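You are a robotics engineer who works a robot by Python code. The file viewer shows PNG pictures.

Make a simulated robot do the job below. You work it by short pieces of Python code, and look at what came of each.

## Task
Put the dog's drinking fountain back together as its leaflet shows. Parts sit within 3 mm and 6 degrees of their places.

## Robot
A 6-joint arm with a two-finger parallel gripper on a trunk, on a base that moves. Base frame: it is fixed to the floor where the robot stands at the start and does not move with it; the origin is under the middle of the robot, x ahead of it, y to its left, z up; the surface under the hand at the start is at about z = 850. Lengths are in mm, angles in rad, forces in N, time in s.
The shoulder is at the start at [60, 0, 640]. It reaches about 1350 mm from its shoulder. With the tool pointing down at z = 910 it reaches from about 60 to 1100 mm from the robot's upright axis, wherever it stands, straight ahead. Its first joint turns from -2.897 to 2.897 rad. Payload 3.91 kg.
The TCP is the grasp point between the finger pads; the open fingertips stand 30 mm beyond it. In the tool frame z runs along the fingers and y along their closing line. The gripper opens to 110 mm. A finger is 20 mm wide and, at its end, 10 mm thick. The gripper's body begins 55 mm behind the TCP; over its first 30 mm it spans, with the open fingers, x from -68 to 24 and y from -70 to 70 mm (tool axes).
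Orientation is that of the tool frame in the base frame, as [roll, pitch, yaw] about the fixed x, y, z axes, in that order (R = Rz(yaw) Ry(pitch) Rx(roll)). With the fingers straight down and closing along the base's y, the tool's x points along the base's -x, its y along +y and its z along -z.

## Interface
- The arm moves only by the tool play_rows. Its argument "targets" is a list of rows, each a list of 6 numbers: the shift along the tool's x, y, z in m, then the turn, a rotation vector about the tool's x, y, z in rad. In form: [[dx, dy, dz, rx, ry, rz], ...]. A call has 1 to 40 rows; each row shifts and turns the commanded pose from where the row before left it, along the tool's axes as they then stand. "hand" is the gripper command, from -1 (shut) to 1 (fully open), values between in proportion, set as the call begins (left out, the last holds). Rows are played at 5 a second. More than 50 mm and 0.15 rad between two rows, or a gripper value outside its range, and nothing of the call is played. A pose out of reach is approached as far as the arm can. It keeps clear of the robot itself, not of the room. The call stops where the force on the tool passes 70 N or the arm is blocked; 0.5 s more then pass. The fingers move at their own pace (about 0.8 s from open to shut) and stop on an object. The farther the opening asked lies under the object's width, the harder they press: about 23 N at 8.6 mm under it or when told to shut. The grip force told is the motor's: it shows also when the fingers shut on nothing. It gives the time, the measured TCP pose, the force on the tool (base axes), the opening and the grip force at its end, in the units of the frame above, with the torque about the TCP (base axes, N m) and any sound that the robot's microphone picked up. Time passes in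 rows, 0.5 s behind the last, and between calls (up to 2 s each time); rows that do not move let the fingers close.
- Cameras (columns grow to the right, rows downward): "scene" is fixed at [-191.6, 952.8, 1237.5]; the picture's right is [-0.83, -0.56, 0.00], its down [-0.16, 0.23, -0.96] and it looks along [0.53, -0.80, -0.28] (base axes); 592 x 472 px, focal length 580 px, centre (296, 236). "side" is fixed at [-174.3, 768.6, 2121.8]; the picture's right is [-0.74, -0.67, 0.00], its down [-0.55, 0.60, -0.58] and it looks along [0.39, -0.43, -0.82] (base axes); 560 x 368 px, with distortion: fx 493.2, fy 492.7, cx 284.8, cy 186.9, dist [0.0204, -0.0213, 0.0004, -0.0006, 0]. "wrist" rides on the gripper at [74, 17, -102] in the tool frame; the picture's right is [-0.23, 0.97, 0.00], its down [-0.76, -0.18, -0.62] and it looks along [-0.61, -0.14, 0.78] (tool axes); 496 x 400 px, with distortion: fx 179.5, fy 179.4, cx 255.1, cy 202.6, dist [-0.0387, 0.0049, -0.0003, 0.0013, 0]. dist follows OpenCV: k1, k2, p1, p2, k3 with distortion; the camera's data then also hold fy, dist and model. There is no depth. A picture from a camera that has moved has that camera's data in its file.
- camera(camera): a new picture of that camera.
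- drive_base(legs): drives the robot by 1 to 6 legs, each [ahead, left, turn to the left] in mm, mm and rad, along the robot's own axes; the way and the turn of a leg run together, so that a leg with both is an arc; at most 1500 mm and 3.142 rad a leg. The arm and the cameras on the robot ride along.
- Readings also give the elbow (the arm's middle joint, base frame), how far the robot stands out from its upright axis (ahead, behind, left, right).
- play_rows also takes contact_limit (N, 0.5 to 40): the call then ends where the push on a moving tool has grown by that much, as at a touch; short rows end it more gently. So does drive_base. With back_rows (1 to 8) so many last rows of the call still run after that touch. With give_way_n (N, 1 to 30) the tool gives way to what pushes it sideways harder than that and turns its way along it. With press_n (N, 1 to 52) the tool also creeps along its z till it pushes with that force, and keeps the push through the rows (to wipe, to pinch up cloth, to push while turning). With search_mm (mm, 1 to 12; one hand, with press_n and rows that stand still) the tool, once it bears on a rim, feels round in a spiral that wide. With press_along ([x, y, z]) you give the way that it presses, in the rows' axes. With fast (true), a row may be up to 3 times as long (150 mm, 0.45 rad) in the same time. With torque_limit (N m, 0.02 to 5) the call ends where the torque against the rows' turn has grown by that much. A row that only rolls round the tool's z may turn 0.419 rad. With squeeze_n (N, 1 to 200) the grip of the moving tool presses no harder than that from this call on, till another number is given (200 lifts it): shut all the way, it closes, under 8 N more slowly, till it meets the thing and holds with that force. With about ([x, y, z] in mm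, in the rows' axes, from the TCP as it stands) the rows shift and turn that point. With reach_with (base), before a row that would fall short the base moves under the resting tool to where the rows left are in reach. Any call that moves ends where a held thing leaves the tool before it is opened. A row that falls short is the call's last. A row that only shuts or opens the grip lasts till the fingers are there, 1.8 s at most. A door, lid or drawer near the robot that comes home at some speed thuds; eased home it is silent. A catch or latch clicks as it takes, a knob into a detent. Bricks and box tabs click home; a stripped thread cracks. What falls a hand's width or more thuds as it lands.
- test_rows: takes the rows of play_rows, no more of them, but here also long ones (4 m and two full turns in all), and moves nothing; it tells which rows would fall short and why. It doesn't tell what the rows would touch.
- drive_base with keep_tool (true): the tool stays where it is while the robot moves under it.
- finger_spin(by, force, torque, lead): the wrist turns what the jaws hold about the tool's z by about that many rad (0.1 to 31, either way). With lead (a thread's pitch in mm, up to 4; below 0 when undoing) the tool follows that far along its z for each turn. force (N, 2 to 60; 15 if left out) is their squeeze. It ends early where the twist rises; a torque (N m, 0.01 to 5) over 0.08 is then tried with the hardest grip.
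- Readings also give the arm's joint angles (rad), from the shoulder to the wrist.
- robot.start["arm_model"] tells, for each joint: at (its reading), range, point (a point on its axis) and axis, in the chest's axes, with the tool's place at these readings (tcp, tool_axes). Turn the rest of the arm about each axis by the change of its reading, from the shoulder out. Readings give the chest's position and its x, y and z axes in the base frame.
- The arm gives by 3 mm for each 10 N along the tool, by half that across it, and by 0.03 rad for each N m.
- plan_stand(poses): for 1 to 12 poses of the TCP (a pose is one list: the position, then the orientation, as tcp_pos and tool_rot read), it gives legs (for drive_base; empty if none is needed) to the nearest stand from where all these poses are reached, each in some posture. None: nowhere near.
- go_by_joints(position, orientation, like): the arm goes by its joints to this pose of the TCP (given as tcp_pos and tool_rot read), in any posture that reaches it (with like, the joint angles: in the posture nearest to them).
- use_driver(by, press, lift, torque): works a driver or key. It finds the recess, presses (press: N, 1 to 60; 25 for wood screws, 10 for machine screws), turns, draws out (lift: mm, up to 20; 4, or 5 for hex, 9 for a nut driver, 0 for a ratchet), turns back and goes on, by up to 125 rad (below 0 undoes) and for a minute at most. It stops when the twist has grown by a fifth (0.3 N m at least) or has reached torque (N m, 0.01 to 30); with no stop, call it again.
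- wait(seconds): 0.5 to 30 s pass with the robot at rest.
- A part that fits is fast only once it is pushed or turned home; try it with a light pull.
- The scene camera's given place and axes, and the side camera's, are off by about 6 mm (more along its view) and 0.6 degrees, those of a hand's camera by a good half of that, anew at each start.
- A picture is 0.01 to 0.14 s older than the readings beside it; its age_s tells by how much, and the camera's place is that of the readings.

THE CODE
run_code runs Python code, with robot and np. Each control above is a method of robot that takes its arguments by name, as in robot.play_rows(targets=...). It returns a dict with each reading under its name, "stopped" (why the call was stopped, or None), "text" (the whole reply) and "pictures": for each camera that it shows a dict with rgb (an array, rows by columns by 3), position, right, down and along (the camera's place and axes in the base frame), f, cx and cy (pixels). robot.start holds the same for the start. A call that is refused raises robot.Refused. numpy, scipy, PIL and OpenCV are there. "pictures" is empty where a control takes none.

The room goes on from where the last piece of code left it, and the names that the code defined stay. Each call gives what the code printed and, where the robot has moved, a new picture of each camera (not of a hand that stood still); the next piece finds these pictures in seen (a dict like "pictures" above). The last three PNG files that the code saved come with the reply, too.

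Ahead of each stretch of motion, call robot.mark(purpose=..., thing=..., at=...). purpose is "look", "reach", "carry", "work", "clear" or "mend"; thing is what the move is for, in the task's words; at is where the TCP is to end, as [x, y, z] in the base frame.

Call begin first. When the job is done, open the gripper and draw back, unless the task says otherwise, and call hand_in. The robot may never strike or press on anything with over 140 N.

Request:
begin()

```text
The code runs in /workdir/runs/start0.
time: 0.0
tcp_pos: [590.4, 58.9, 1184.0]
tool_rot: [3.14, -0.002, -3.141]
ft_force: [-0.5, -0.3, -0.5]
moment: [0.0, 0.01, 0.03]
gripper_width: 110.0
gripper_force: 0.2
joint angles: [-0.11, -0.07, 0.0, 1.435, 0.0, 1.775, 0.11]
elbow: [64.5, -3.6, 1235.9]
robot x, y, heading: [4.6, 2.6, -0.0]
stands out: [709.0, 305.0, 305.0, 305.0]
chest position: [62.2, -0.2, 637.8]
chest axes: [[1.0, 0.0, -0.0026], [0.0, 1.0, -0.0002], [0.0026, 0.0002, 1.0]]
at 0 s; pictures: scene, wrist, side
```

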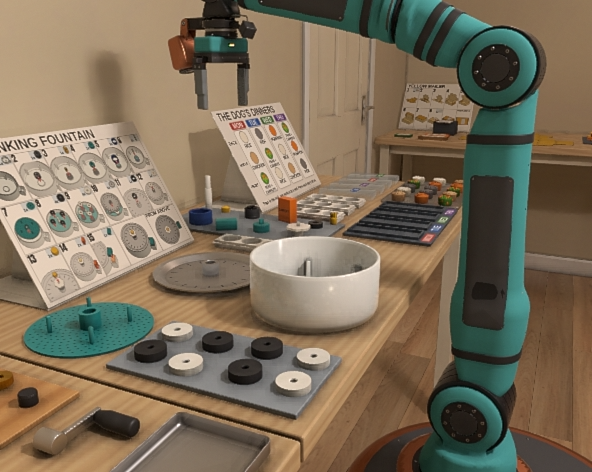

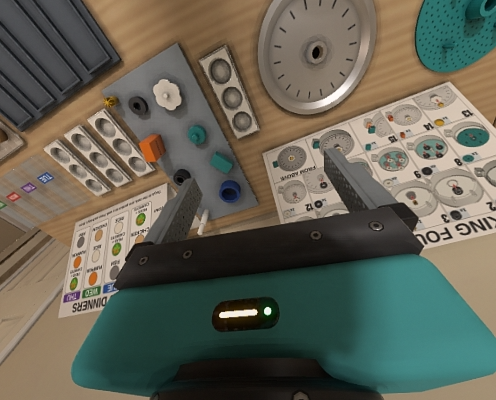

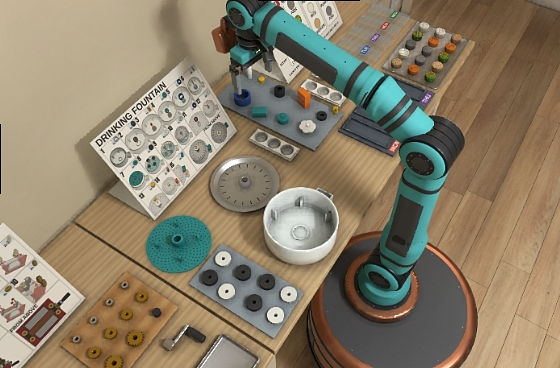

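```python
import numpy as np, cv2, os
from PIL import Image
print(robot.start.keys())
print(robot.start['text'])
print(robot.start['arm_model'])
P=robot.start['pictures']
for k,v in P.items():
    print(k,{a:b for a,b in v.items() if a!='rgb'})
def up(rgb,box=None,s=3,name='a.png'):
    im=Image.fromarray(rgb)
    if box: im=im.crop(box)
    im=im.resize((int(im.width*s),int(im.height*s)),Image.LANCZOS)
    im.save(name)
up(P['scene']['rgb'],(0,110,200,320),6,'a.png')
up(P['side']['rgb'],(80,50,250,230),7,'b.png')
up(P['wrist']['rgb'],None,3,'c.png')
```

```text
dict_keys(['stopped', 'text', 'time', 'tcp_pos', 'tool_rot', 'ft_force', 'moment', 'gripper_width', 'gripper_force', 'joint angles', 'elbow', 'robot x, y, heading', 'stands out', 'chest position', 'chest axes', 'pictures', 'arm_model'])
time: 0.0
tcp_pos: [590.4, 58.9, 1184.0]
tool_rot: [3.14, -0.002, -3.141]
ft_force: [-0.5, -0.3, -0.5]
moment: [0.0, 0.01, 0.03]
gripper_width: 110.0
gripper_force: 0.2
joint angles: [-0.11, -0.07, 0.0, 1.435, 0.0, 1.775, 0.11]
elbow: [64.5, -3.6, 1235.9]
robot x, y, heading: [4.6, 2.6, -0.0]
stands out: [709.0, 305.0, 305.0, 305.0]
chest position: [62.2, -0.2, 637.8]
chest axes: [[1.0, 0.0, -0.0026], [0.0, 1.0, -0.0002], [0.0026, 0.0002, 1.0]]
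{'at': [-0.11013, -0.07034, 0.0, 1.43536, -0.00017, 1.77483, 0.1103], 'range': [[-2.86234, 2.86234], [-1.46608, 2.05949], [0.0, 0.0], [0.03491, 2.56563], [-2.86234, 2.86234], [-2.00713, 2.00713], [-3.00197, 3.00197]], 'point': [[-1.3, -0.1, -149.3], [-1.7, -0.1, 0.7], [-14.5, -1.5, 178.0], [1.3, 0.3, 595.3], [162.0, 18.1, 676.7], [523.9, 58.1, 753.7], [524.2, 58.1, 683.7]], 'axis': [[0.0026, 0.0002, -1.0], [-0.11, 0.9939, -0.0001], [0.0, 0.0, 0.0], [-0.11, 0.9939, -0.0001], [0.9724, 0.1076, 0.2068], [-0.1099, 0.9939, -0.0003], [0.0042, 0.0002, -1.0]], 'slides': [False, False, False, False, False, False, False], 'tcp': [524.8, 58.1, 548.7], 'tool_axes': [[-1.0, 0.0001, -0.0042], [0.0001, 1.0, 0.0002], [0.0042, 0.0002, -1.0]]}
scene {'position': array([-191.6,  952.8, 1237.5]), 'right': array([-0.831 , -0.5562,  0.    ]), 'down': array([-0.156 ,  0.2331, -0.9599]), 'along': array([ 0.5339, -0.7977, -0.2805]), 'f': 580.2, 'cx': 296.0, 'cy': 236.0, 'age_s': 0.112}
wrist {'position': array([ 517.2,   74.7, 1286.2]), 'right': array([ 2.279e-01,  9.737e-01, -2.000e-04]), 'down': array([ 0.7614, -0.1781,  0.6233]), 'along': array([ 0.6069, -0.1422, -0.7819]), 'f': 179.5, 'cx': 255.1, 'cy': 202.6, 'fy': 179.4, 'dist': array([-0.0387,  0.0049, -0.0003,  0.0013,  0.    ]), 'model': 'radial', 'age_s': 0.041}
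side {'position': array([-174.3,  768.6, 2121.8]), 'right': array([-0.7398, -0.6728,  0.    ]), 'down': array([-0.55  ,  0.6047, -0.576 ]), 'along': array([ 0.3876, -0.4262, -0.8174]), 'f': 493.2, 'cx': 284.8, 'cy': 186.9, 'fy': 492.7, 'dist': array([ 0.0204, -0.0213,  0.0004, -0.0006,  0.    ]), 'model': 'radial', 'age_s': 0.084}
at 0 s; pictures: a.png, b.png, c.png
```

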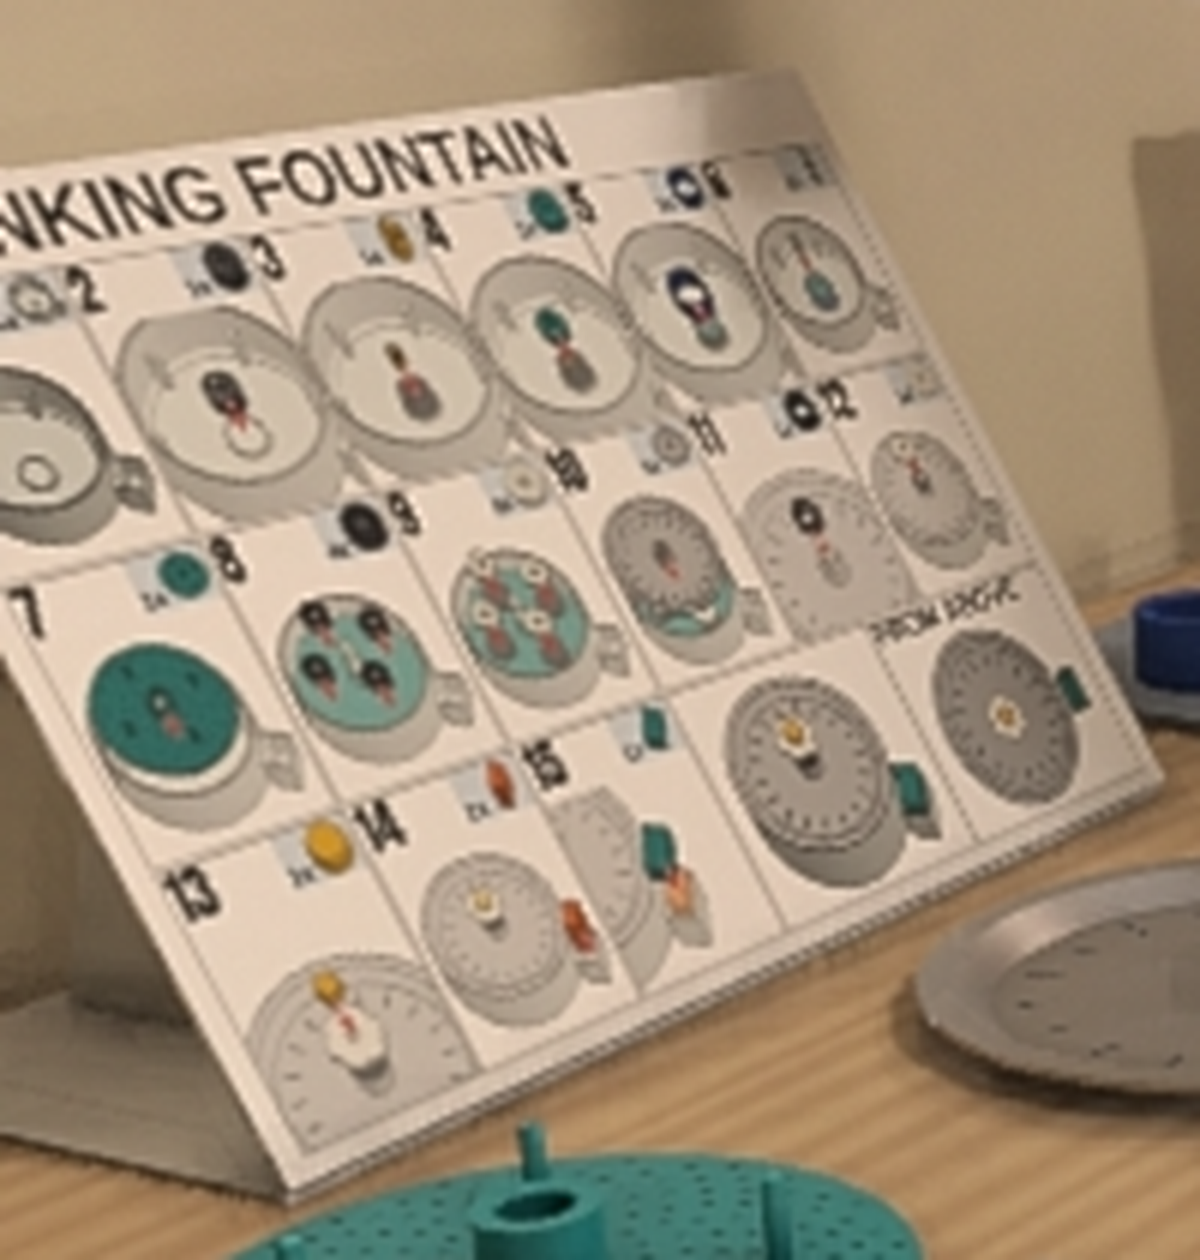

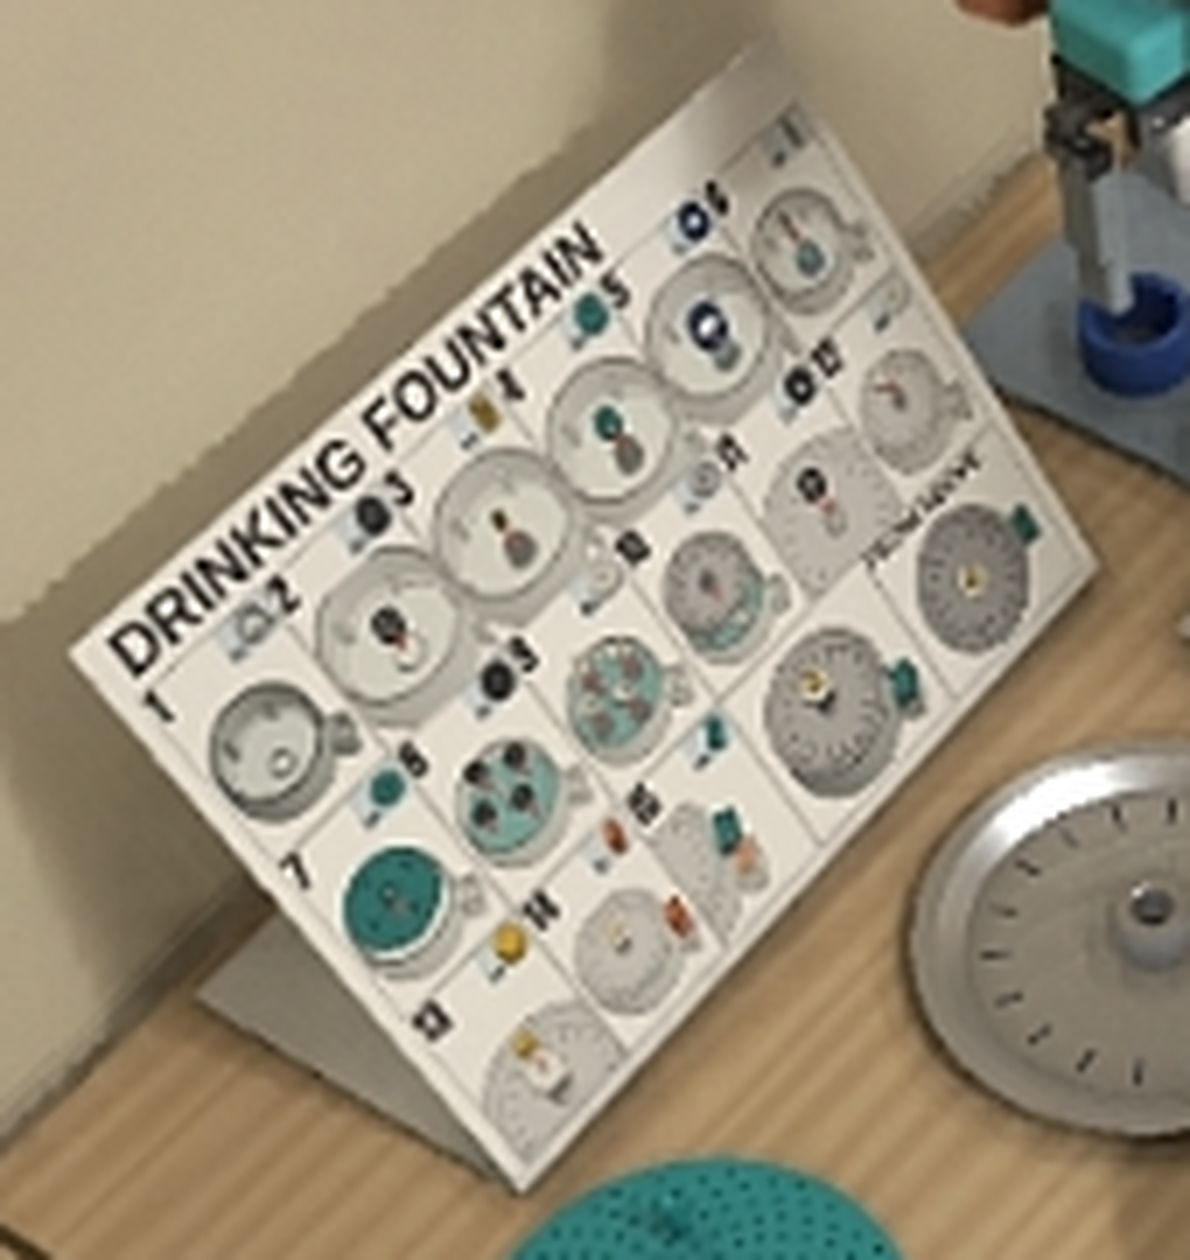

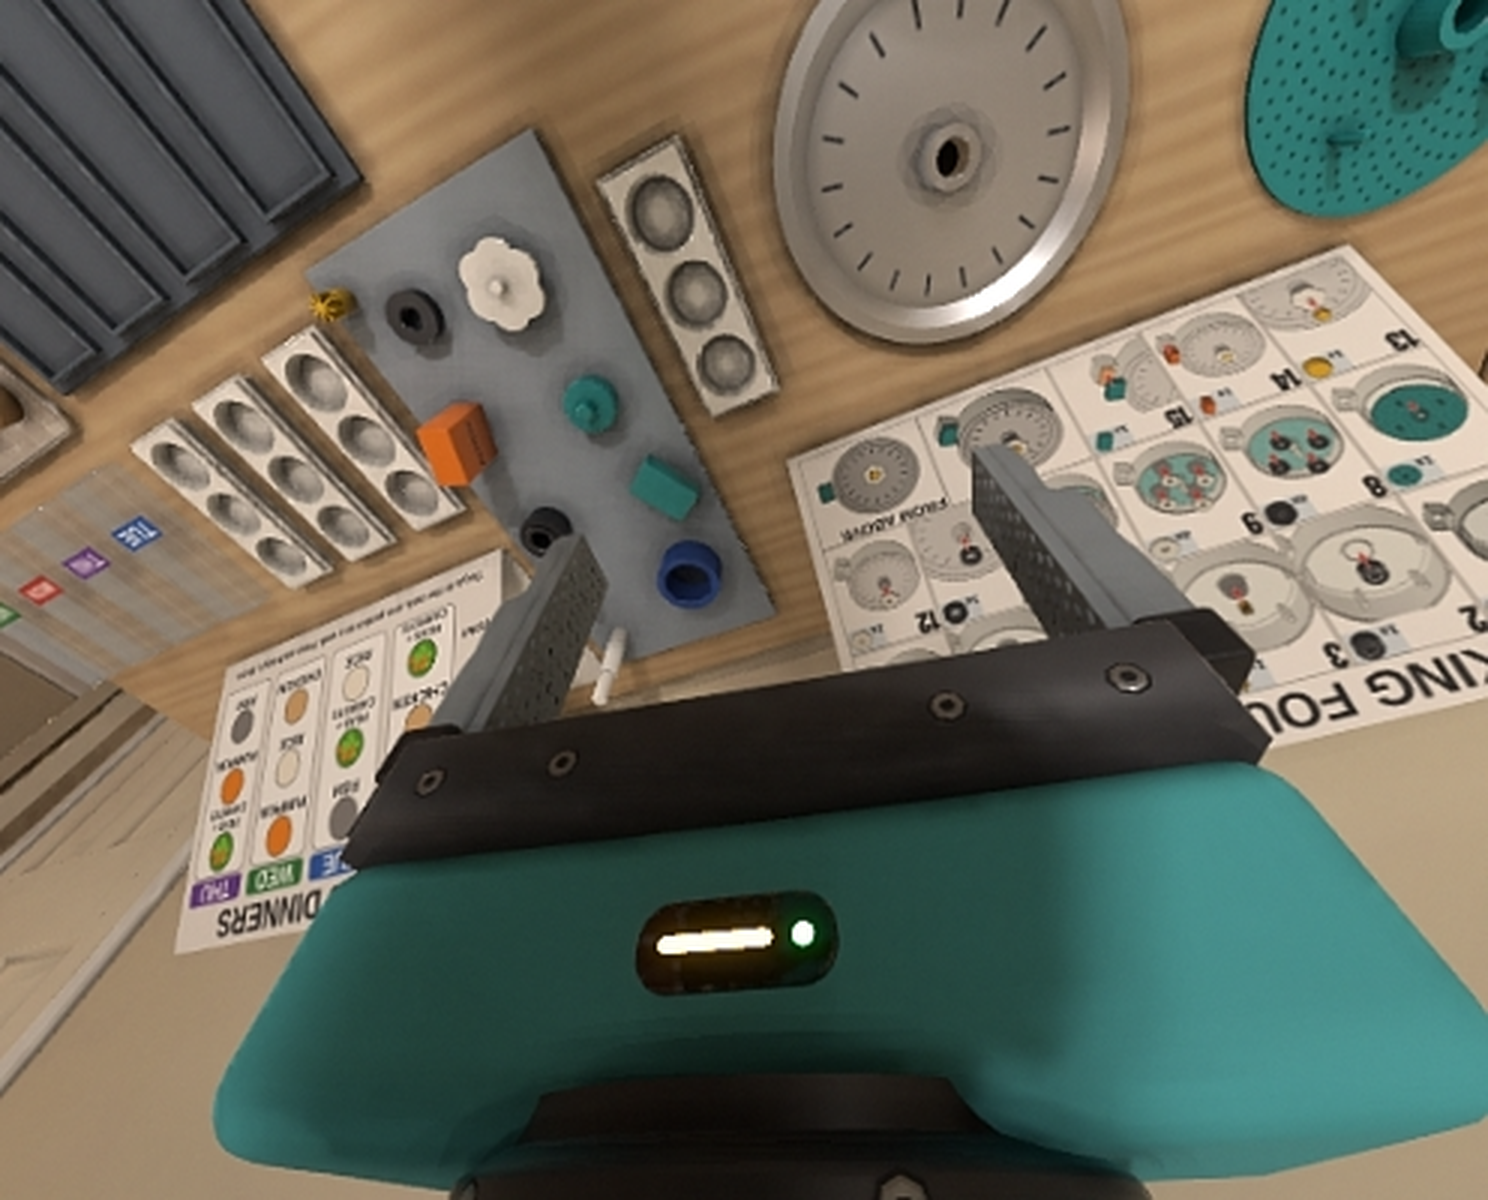

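```python
up(P['scene']['rgb'],(170,165,360,260),8,'a.png')
up(P['side']['rgb'],(205,60,365,170),9,'b.png')
up(P['side']['rgb'],(135,140,355,345),6,'c.png')
```

```text
at 0 s; pictures: a.png, b.png, c.png
```

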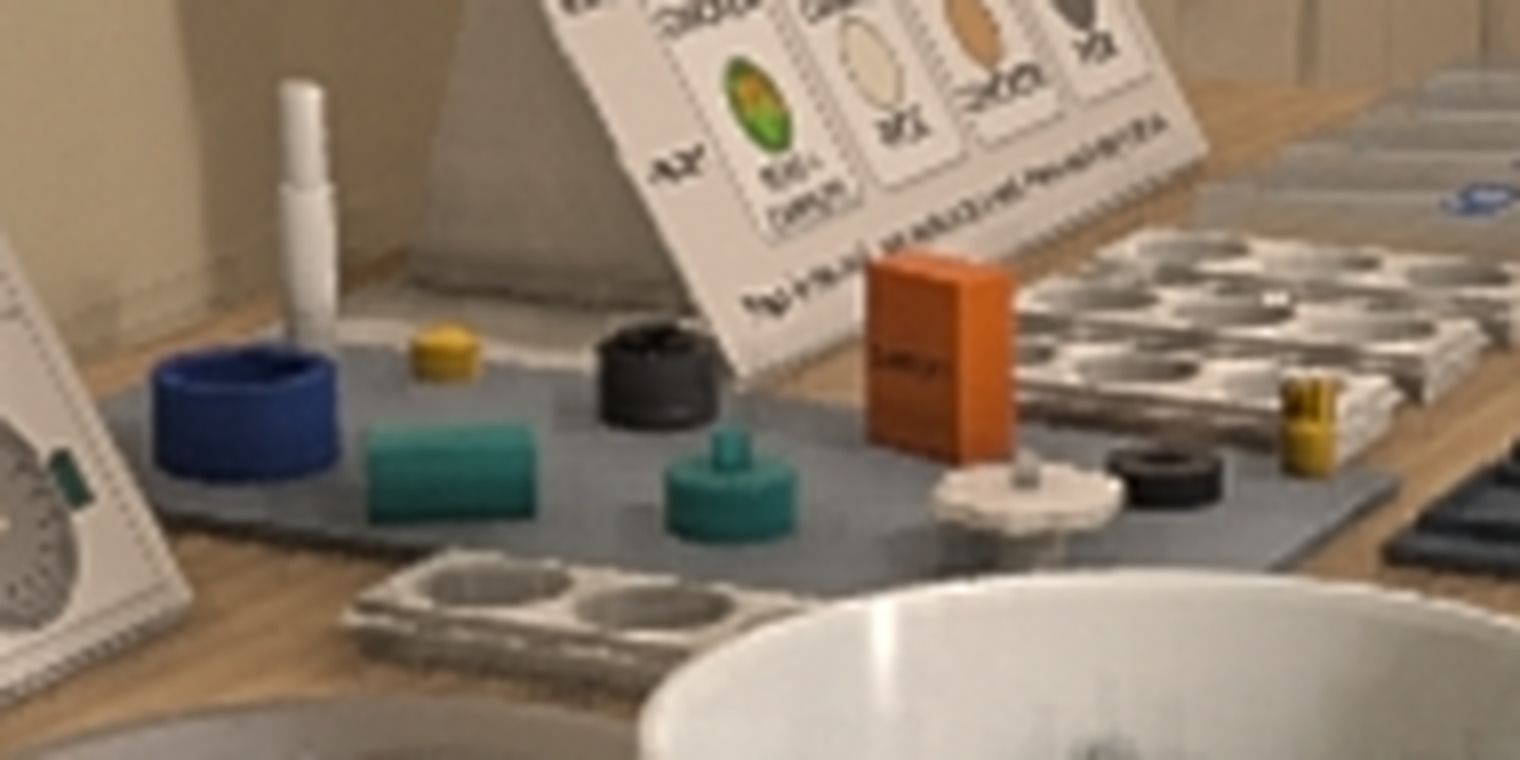

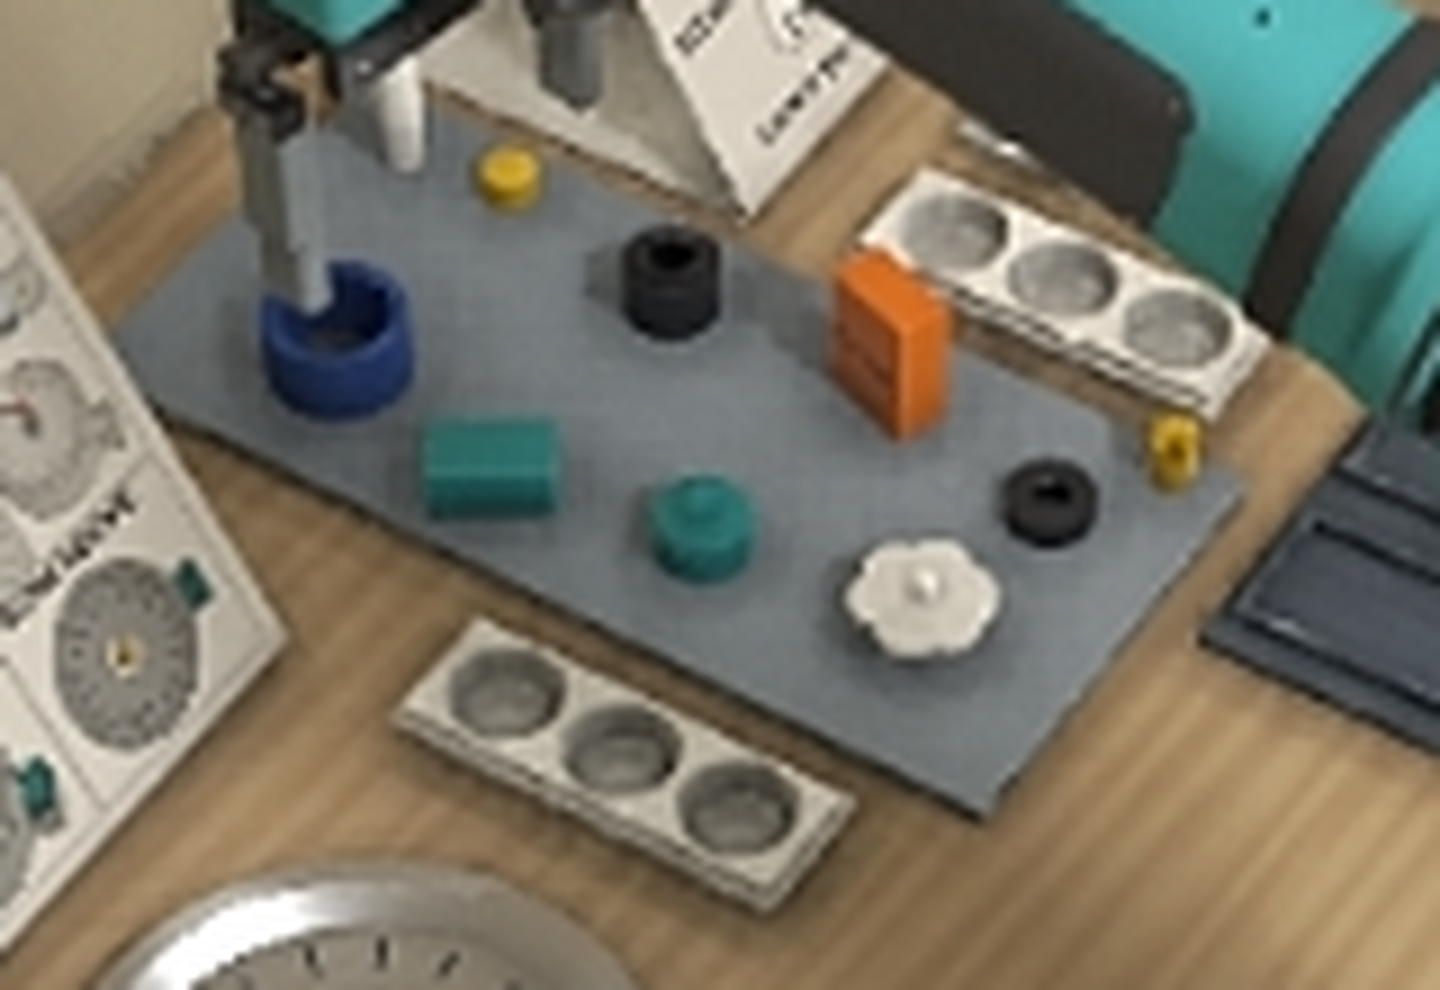

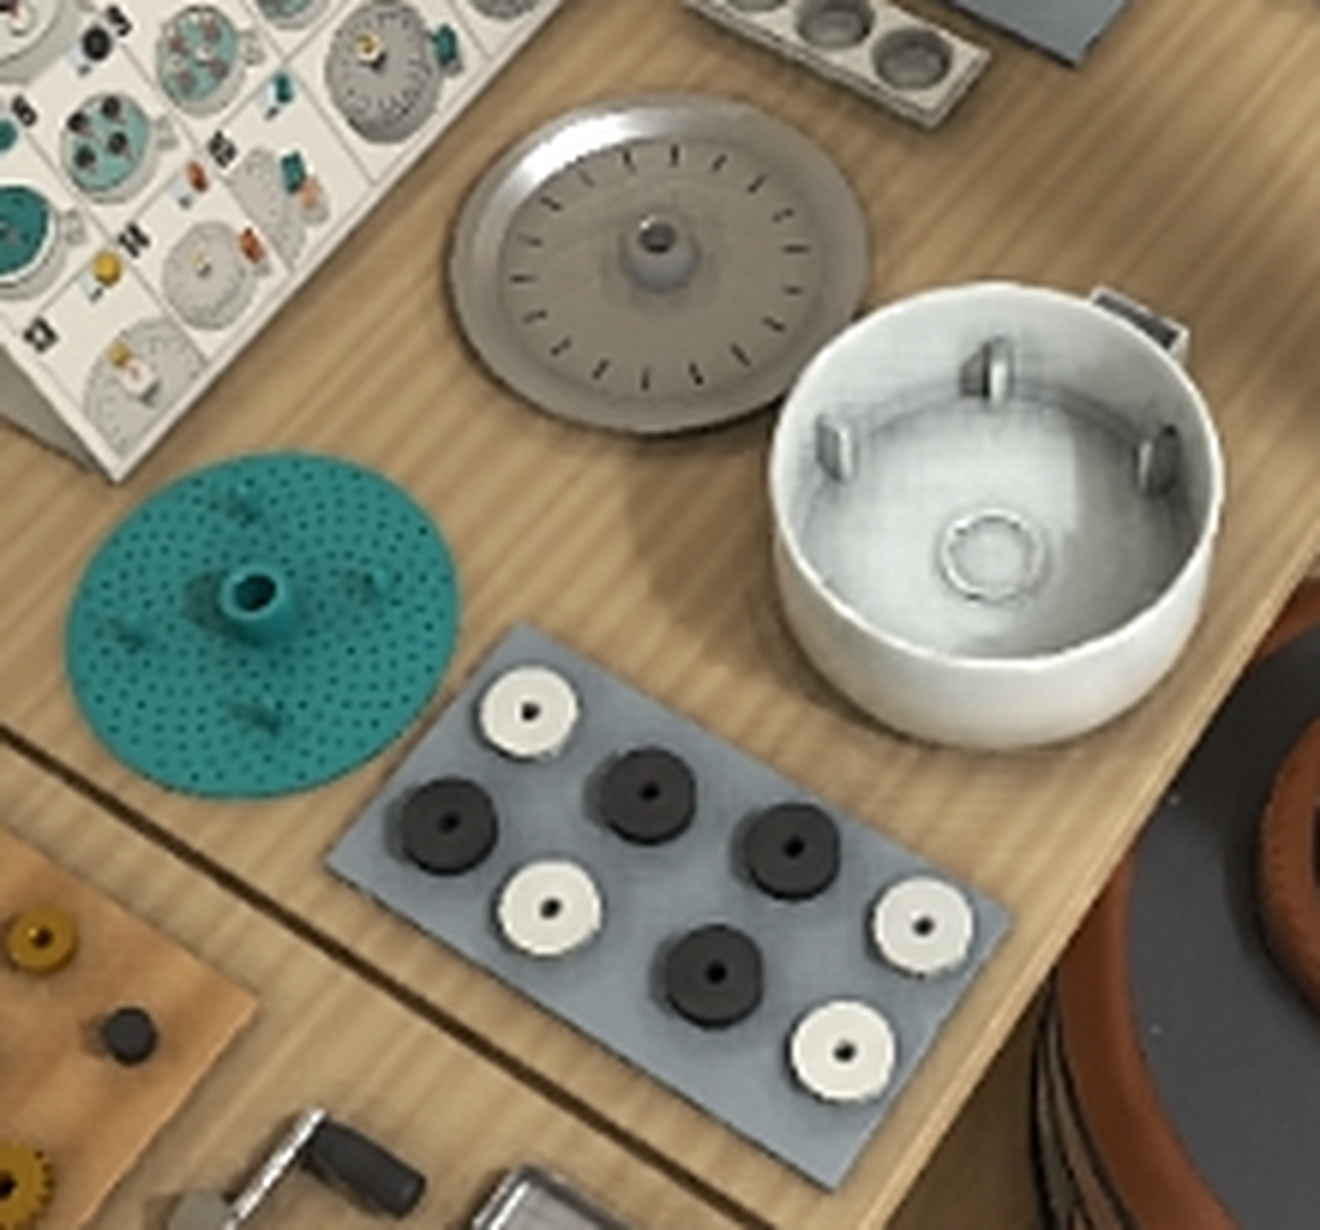

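```python
from scipy.spatial.transform import Rotation as Rot
from scipy.optimize import least_squares
def camK(c):
    return np.array([[c['f'],0,c['cx']],[0,c.get('fy',c['f']),c['cy']],[0,0,1.]])
def camR(c):
    R=np.array([c['right'],c['down'],c['along']],float)
    u,s,vt=np.linalg.svd(R); return u@vt
def proj(c,X):
    X=np.atleast_2d(np.asarray(X,float)); Y=(X-c['position'])@camR(c).T
    x=Y[:,0]/Y[:,2]; y=Y[:,1]/Y[:,2]
    d=c.get('dist')
    if d is not None:
        k1,k2,p1,p2,k3=d; r2=x*x+y*y; f=1+k1*r2+k2*r2*r2+k3*r2**3
        x,y=x*f+2*p1*x*y+p2*(r2+2*x*x), y*f+p1*(r2+2*y*y)+2*p2*x*y
    return np.c_[c['f']*x+c['cx'],c.get('fy',c['f'])*y+c['cy']]
def ray(c,uv):
    uv=np.atleast_2d(np.asarray(uv,float))
    d=c.get('dist'); d=np.zeros(5) if d is None else np.asarray(d,float)
    p=cv2.undistortPointsIter(uv.reshape(-1,1,2),camK(c),d,None,None,(3,50,1e-9)).reshape(-1,2)
    v=np.c_[p,np.ones(len(p))]@camR(c)
    return v/np.linalg.norm(v,axis=1,keepdims=True)
def onz(c,uv,z):
    v=ray(c,uv); t=(z-c['position'][2])/v[:,2]
    return c['position']+v*t[:,None]
def tri(obs):
    A=np.zeros((3,3));b=np.zeros(3)
    for c,uv in obs:
        v=ray(c,uv)[0]; M=np.eye(3)-np.outer(v,v); A+=M; b+=M@c['position']
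    X=np.linalg.solve(A,b)
    return X,[np.round(proj(c,X)[0]-uv,1) for c,uv in obs]
def ortho(c,xr,yr,z,s=3):
    # picture: up = +x, left = +y
    xs=np.arange(xr[1],xr[0],-1/s); ys=np.arange(yr[1],yr[0],-1/s)
    Xg,Yg=np.meshgrid(xs,ys,indexing='ij')
    uv=proj(c,np.c_[Xg.ravel(),Yg.ravel(),np.full(Xg.size,z)]).astype(np.float32).reshape(*Xg.shape,2)
    return cv2.remap(c['rgb'],uv[...,0],uv[...,1],cv2.INTER_CUBIC)
def grid(im,xr,yr,s,step=50):
    im=im.copy()
    for x in np.arange(np.ceil(xr[0]/step)*step,xr[1],step):
        r=int((xr[1]-x)*s); cv2.line(im,(0,r),(12,r),(255,0,0),1); cv2.putText(im,str(int(x)),(14,r+4),0,0.45,(255,0,0),1)
        for y in np.arange(np.ceil(yr[0]/step)*step,yr[1],step):
            cc=int((yr[1]-y)*s); cv2.drawMarker(im,(cc,r),(255,0,0),cv2.MARKER_CROSS,5,1)
    for y in np.arange(np.ceil(yr[0]/step)*step,yr[1],step):
        cc=int((yr[1]-y)*s); cv2.putText(im,str(int(y)),(cc-12,14),0,0.45,(255,0,0),1)
    return im
P0=P
xr=(150,850);yr=(-350,600)
Image.fromarray(grid(ortho(P['side'],xr,yr,850,1.6),xr,yr,1.6)).save('a.png')
Image.fromarray(grid(ortho(P['wrist'],xr,yr,850,1.6),xr,yr,1.6)).save('b.png')
# leaflet
def px(box,s,p): return np.array([box[0]+(p[0]+.5)/s-.5,box[1]+(p[1]+.5)/s-.5])
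sc=[px((0,110),6,p) for p in [(800,68),(1163,778),(290,1195)]]
sd=[px((80,50),7,p) for p in [(772,30),(1100,570),(522,1190),(70,652)]]
L=[]
for a,b in zip(sc,sd):
    X,r=tri([(P['scene'],a),(P['side'],b)]);print(X,r);L.append(X)
TR,BR,BL=L; TL=BL+TR-BR
def rect(c,TL,TR,BL,W=1500,H=1000):
    a,b=np.meshgrid(np.linspace(0,1,W),np.linspace(0,1,H))
    X=TL+a.reshape(-1,1)*(TR-TL)+b.reshape(-1,1)*(BL-TL)
    uv=proj(c,X).astype(np.float32).reshape(H,W,2)
    return cv2.remap(c['rgb'],uv[...,0],uv[...,1],cv2.INTER_LANCZOS4)
Image.fromarray(rect(P['scene'],TL,TR,BL)).save('c.png')
```

```text
[ 843.58506635   70.05974458 1122.23257724] [array([-3.1, -0.4]), array([2.2, 0.1])]
[693.0676367   50.35316618 867.36658431] [array([-1.8, -0.2]), array([1.2, 0.1])]
[627.77086738 458.29424218 861.86916498] [array([-3.2, -0. ]), array([ 1.6, -0.2])]
at 0 s; pictures: a.png, b.png, c.png
```

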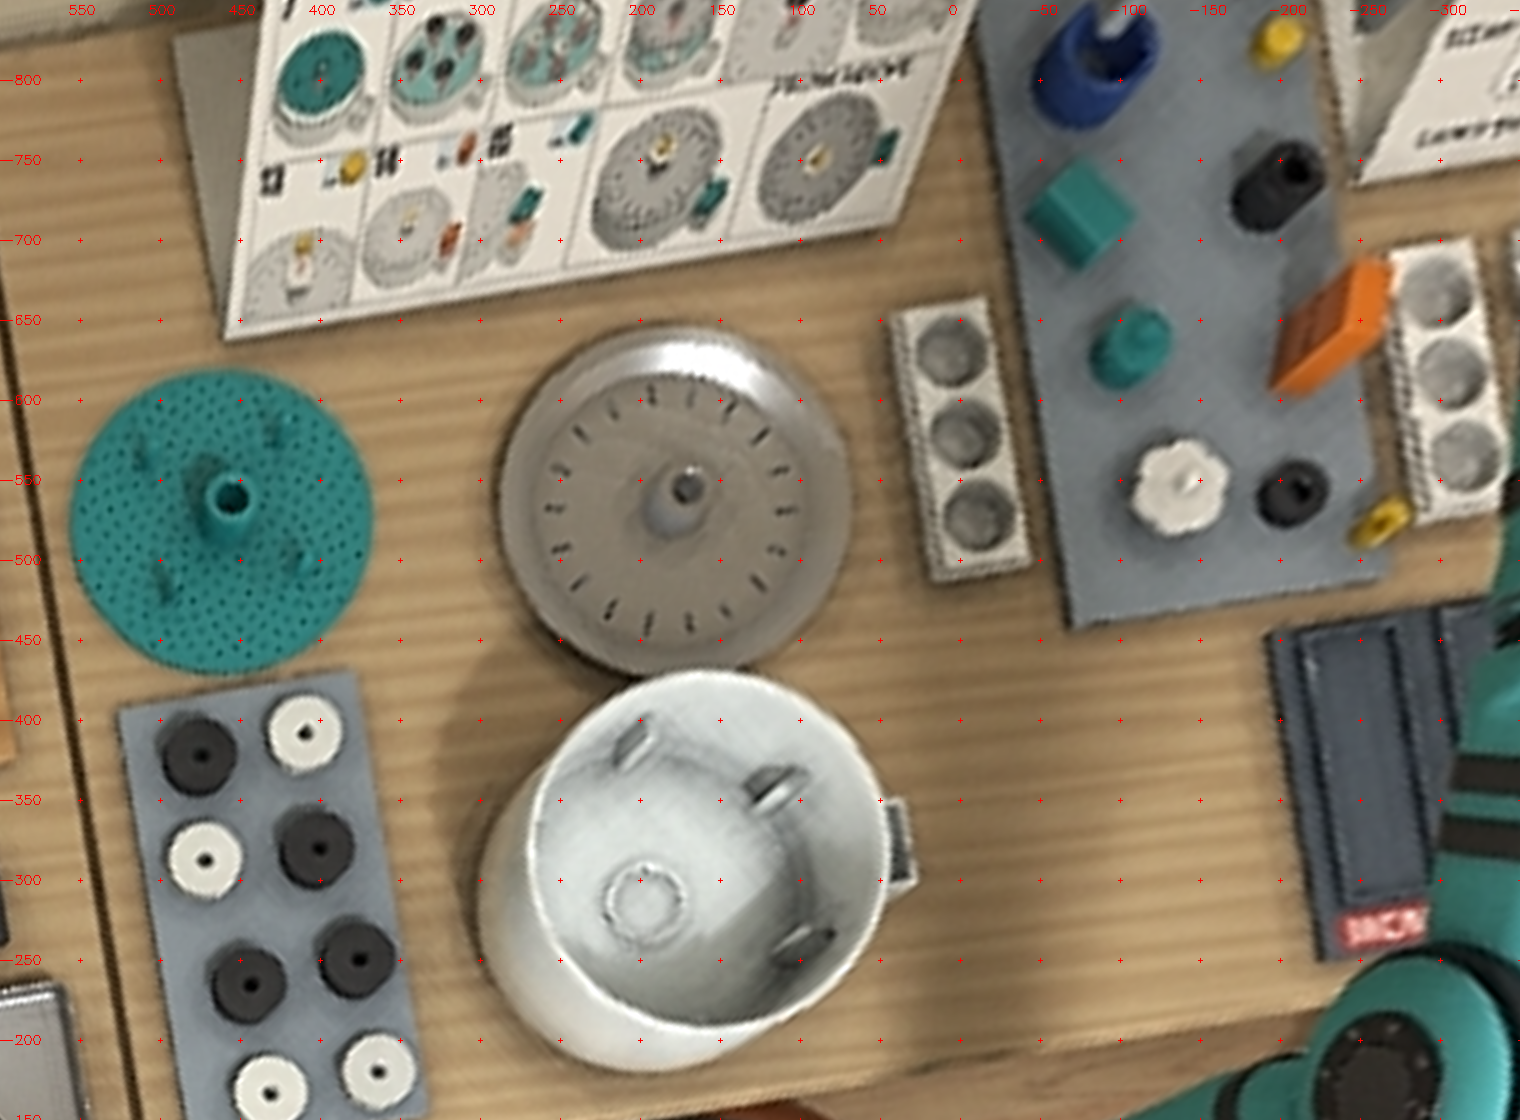

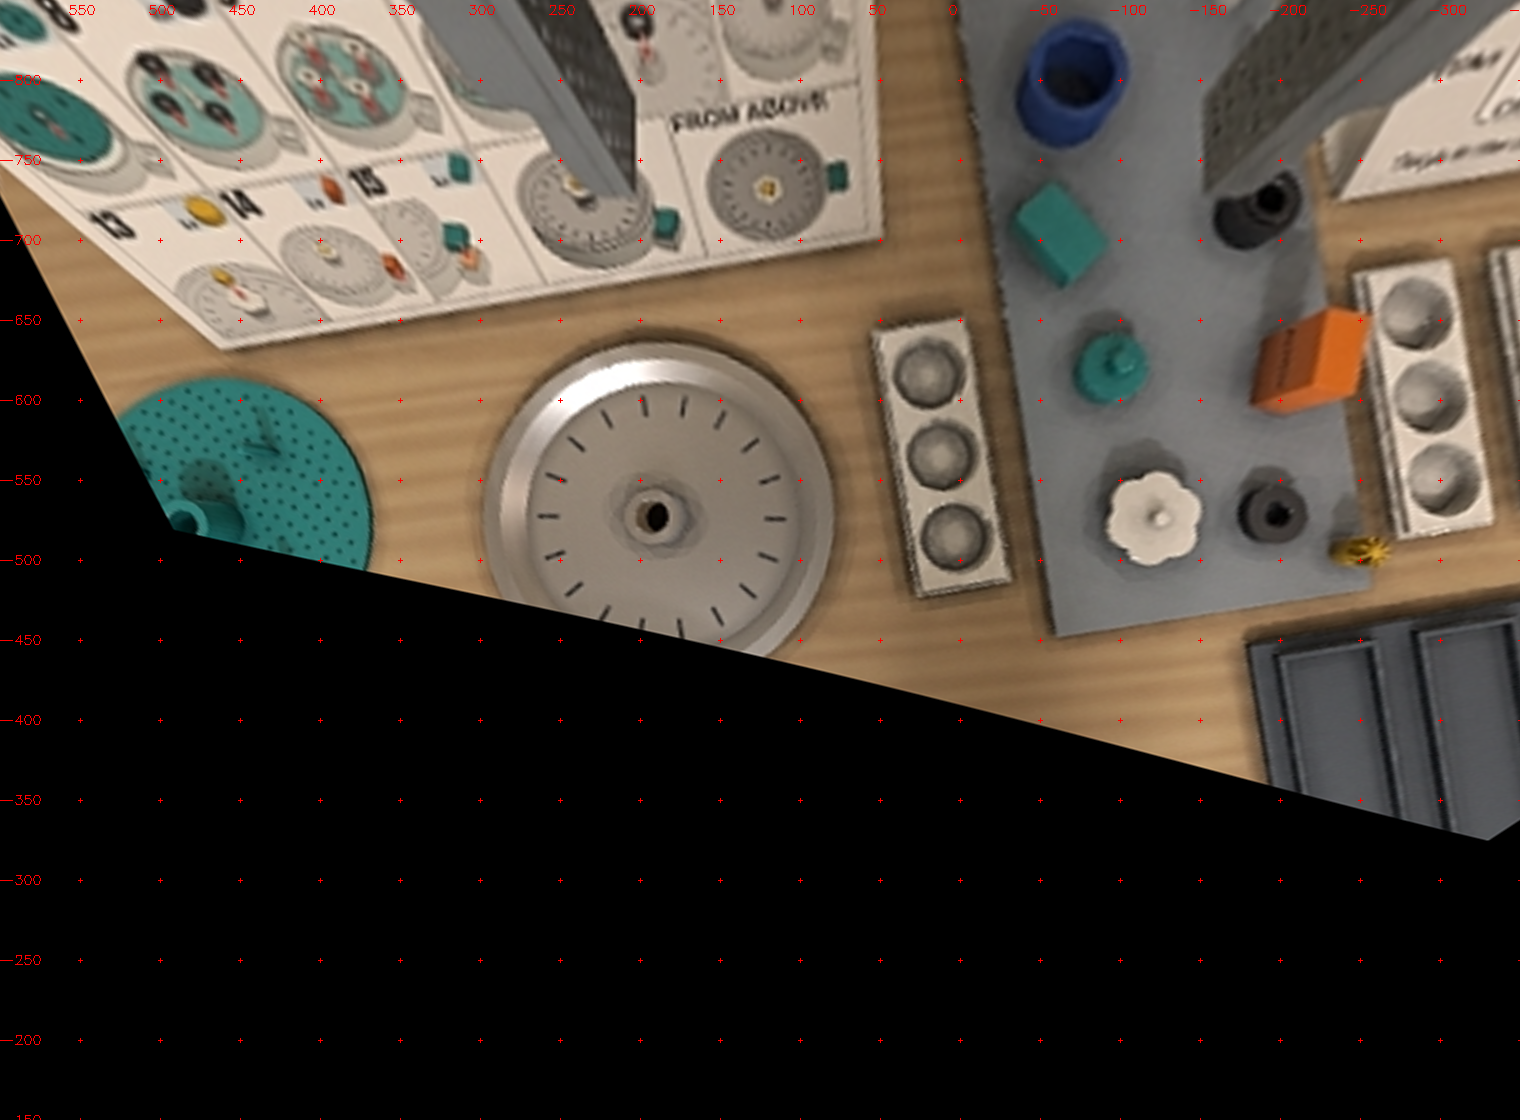

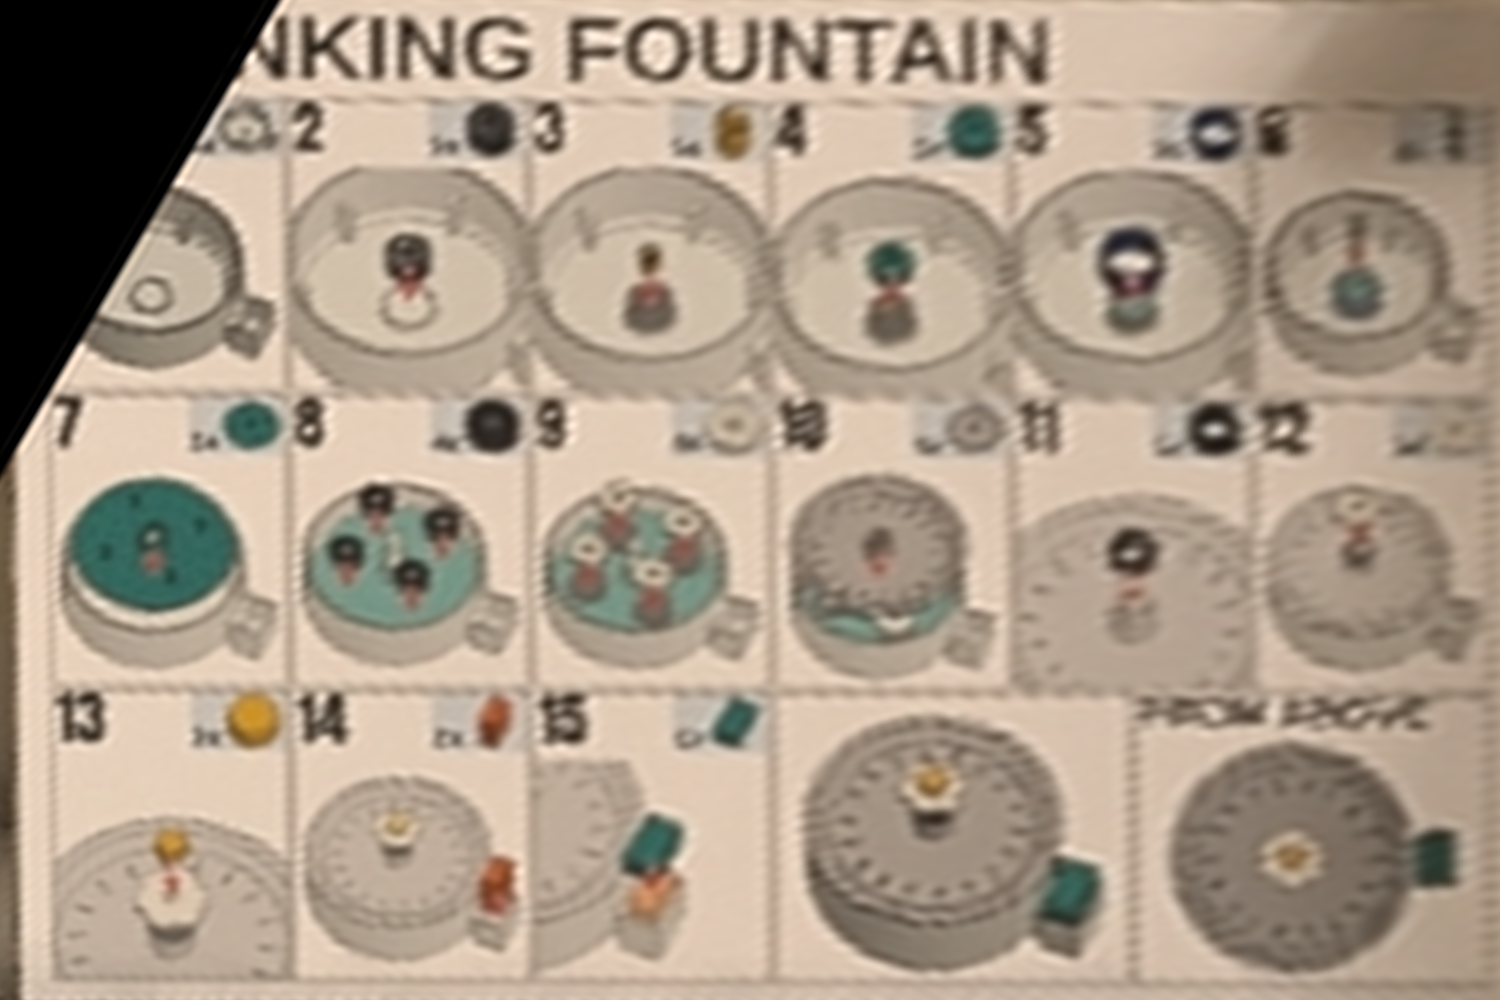

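```python
def upg(rgb,box,s,name,step=10,pts=None):
    im=Image.fromarray(rgb).crop(box); im=np.array(im.resize((int(im.width*s),int(im.height*s)),Image.BICUBIC))
    for u in range(int(np.ceil(box[0]/step)*step),box[2],step):
        cc=int((u-box[0]+.5)*s); cv2.line(im,(cc,0),(cc,8),(255,0,0),1); cv2.putText(im,str(u),(cc-12,20),0,0.4,(255,0,0),1)
    for v in range(int(np.ceil(box[1]/step)*step),box[3],step):
        r=int((v-box[1]+.5)*s); cv2.line(im,(0,r),(8,r),(255,0,0),1); cv2.putText(im,str(v),(10,r+4),0,0.4,(255,0,0),1)
    if pts is not None:
        for p in pts:
            cv2.circle(im,(int((p[0]-box[0]+.5)*s),int((p[1]-box[1]+.5)*s)),1,(0,255,0),-1)
    if name: Image.fromarray(im).save(name)
    return im
upg(P['scene']['rgb'],(150,0,330,130),8,'a.png')
upg(P['side']['rgb'],(195,0,355,120),9,'b.png')
upg(P['scene']['rgb'],(0,220,400,430),4,'c.png',step=20)
```

```text
at 0 s; pictures: a.png, b.png, c.png
```

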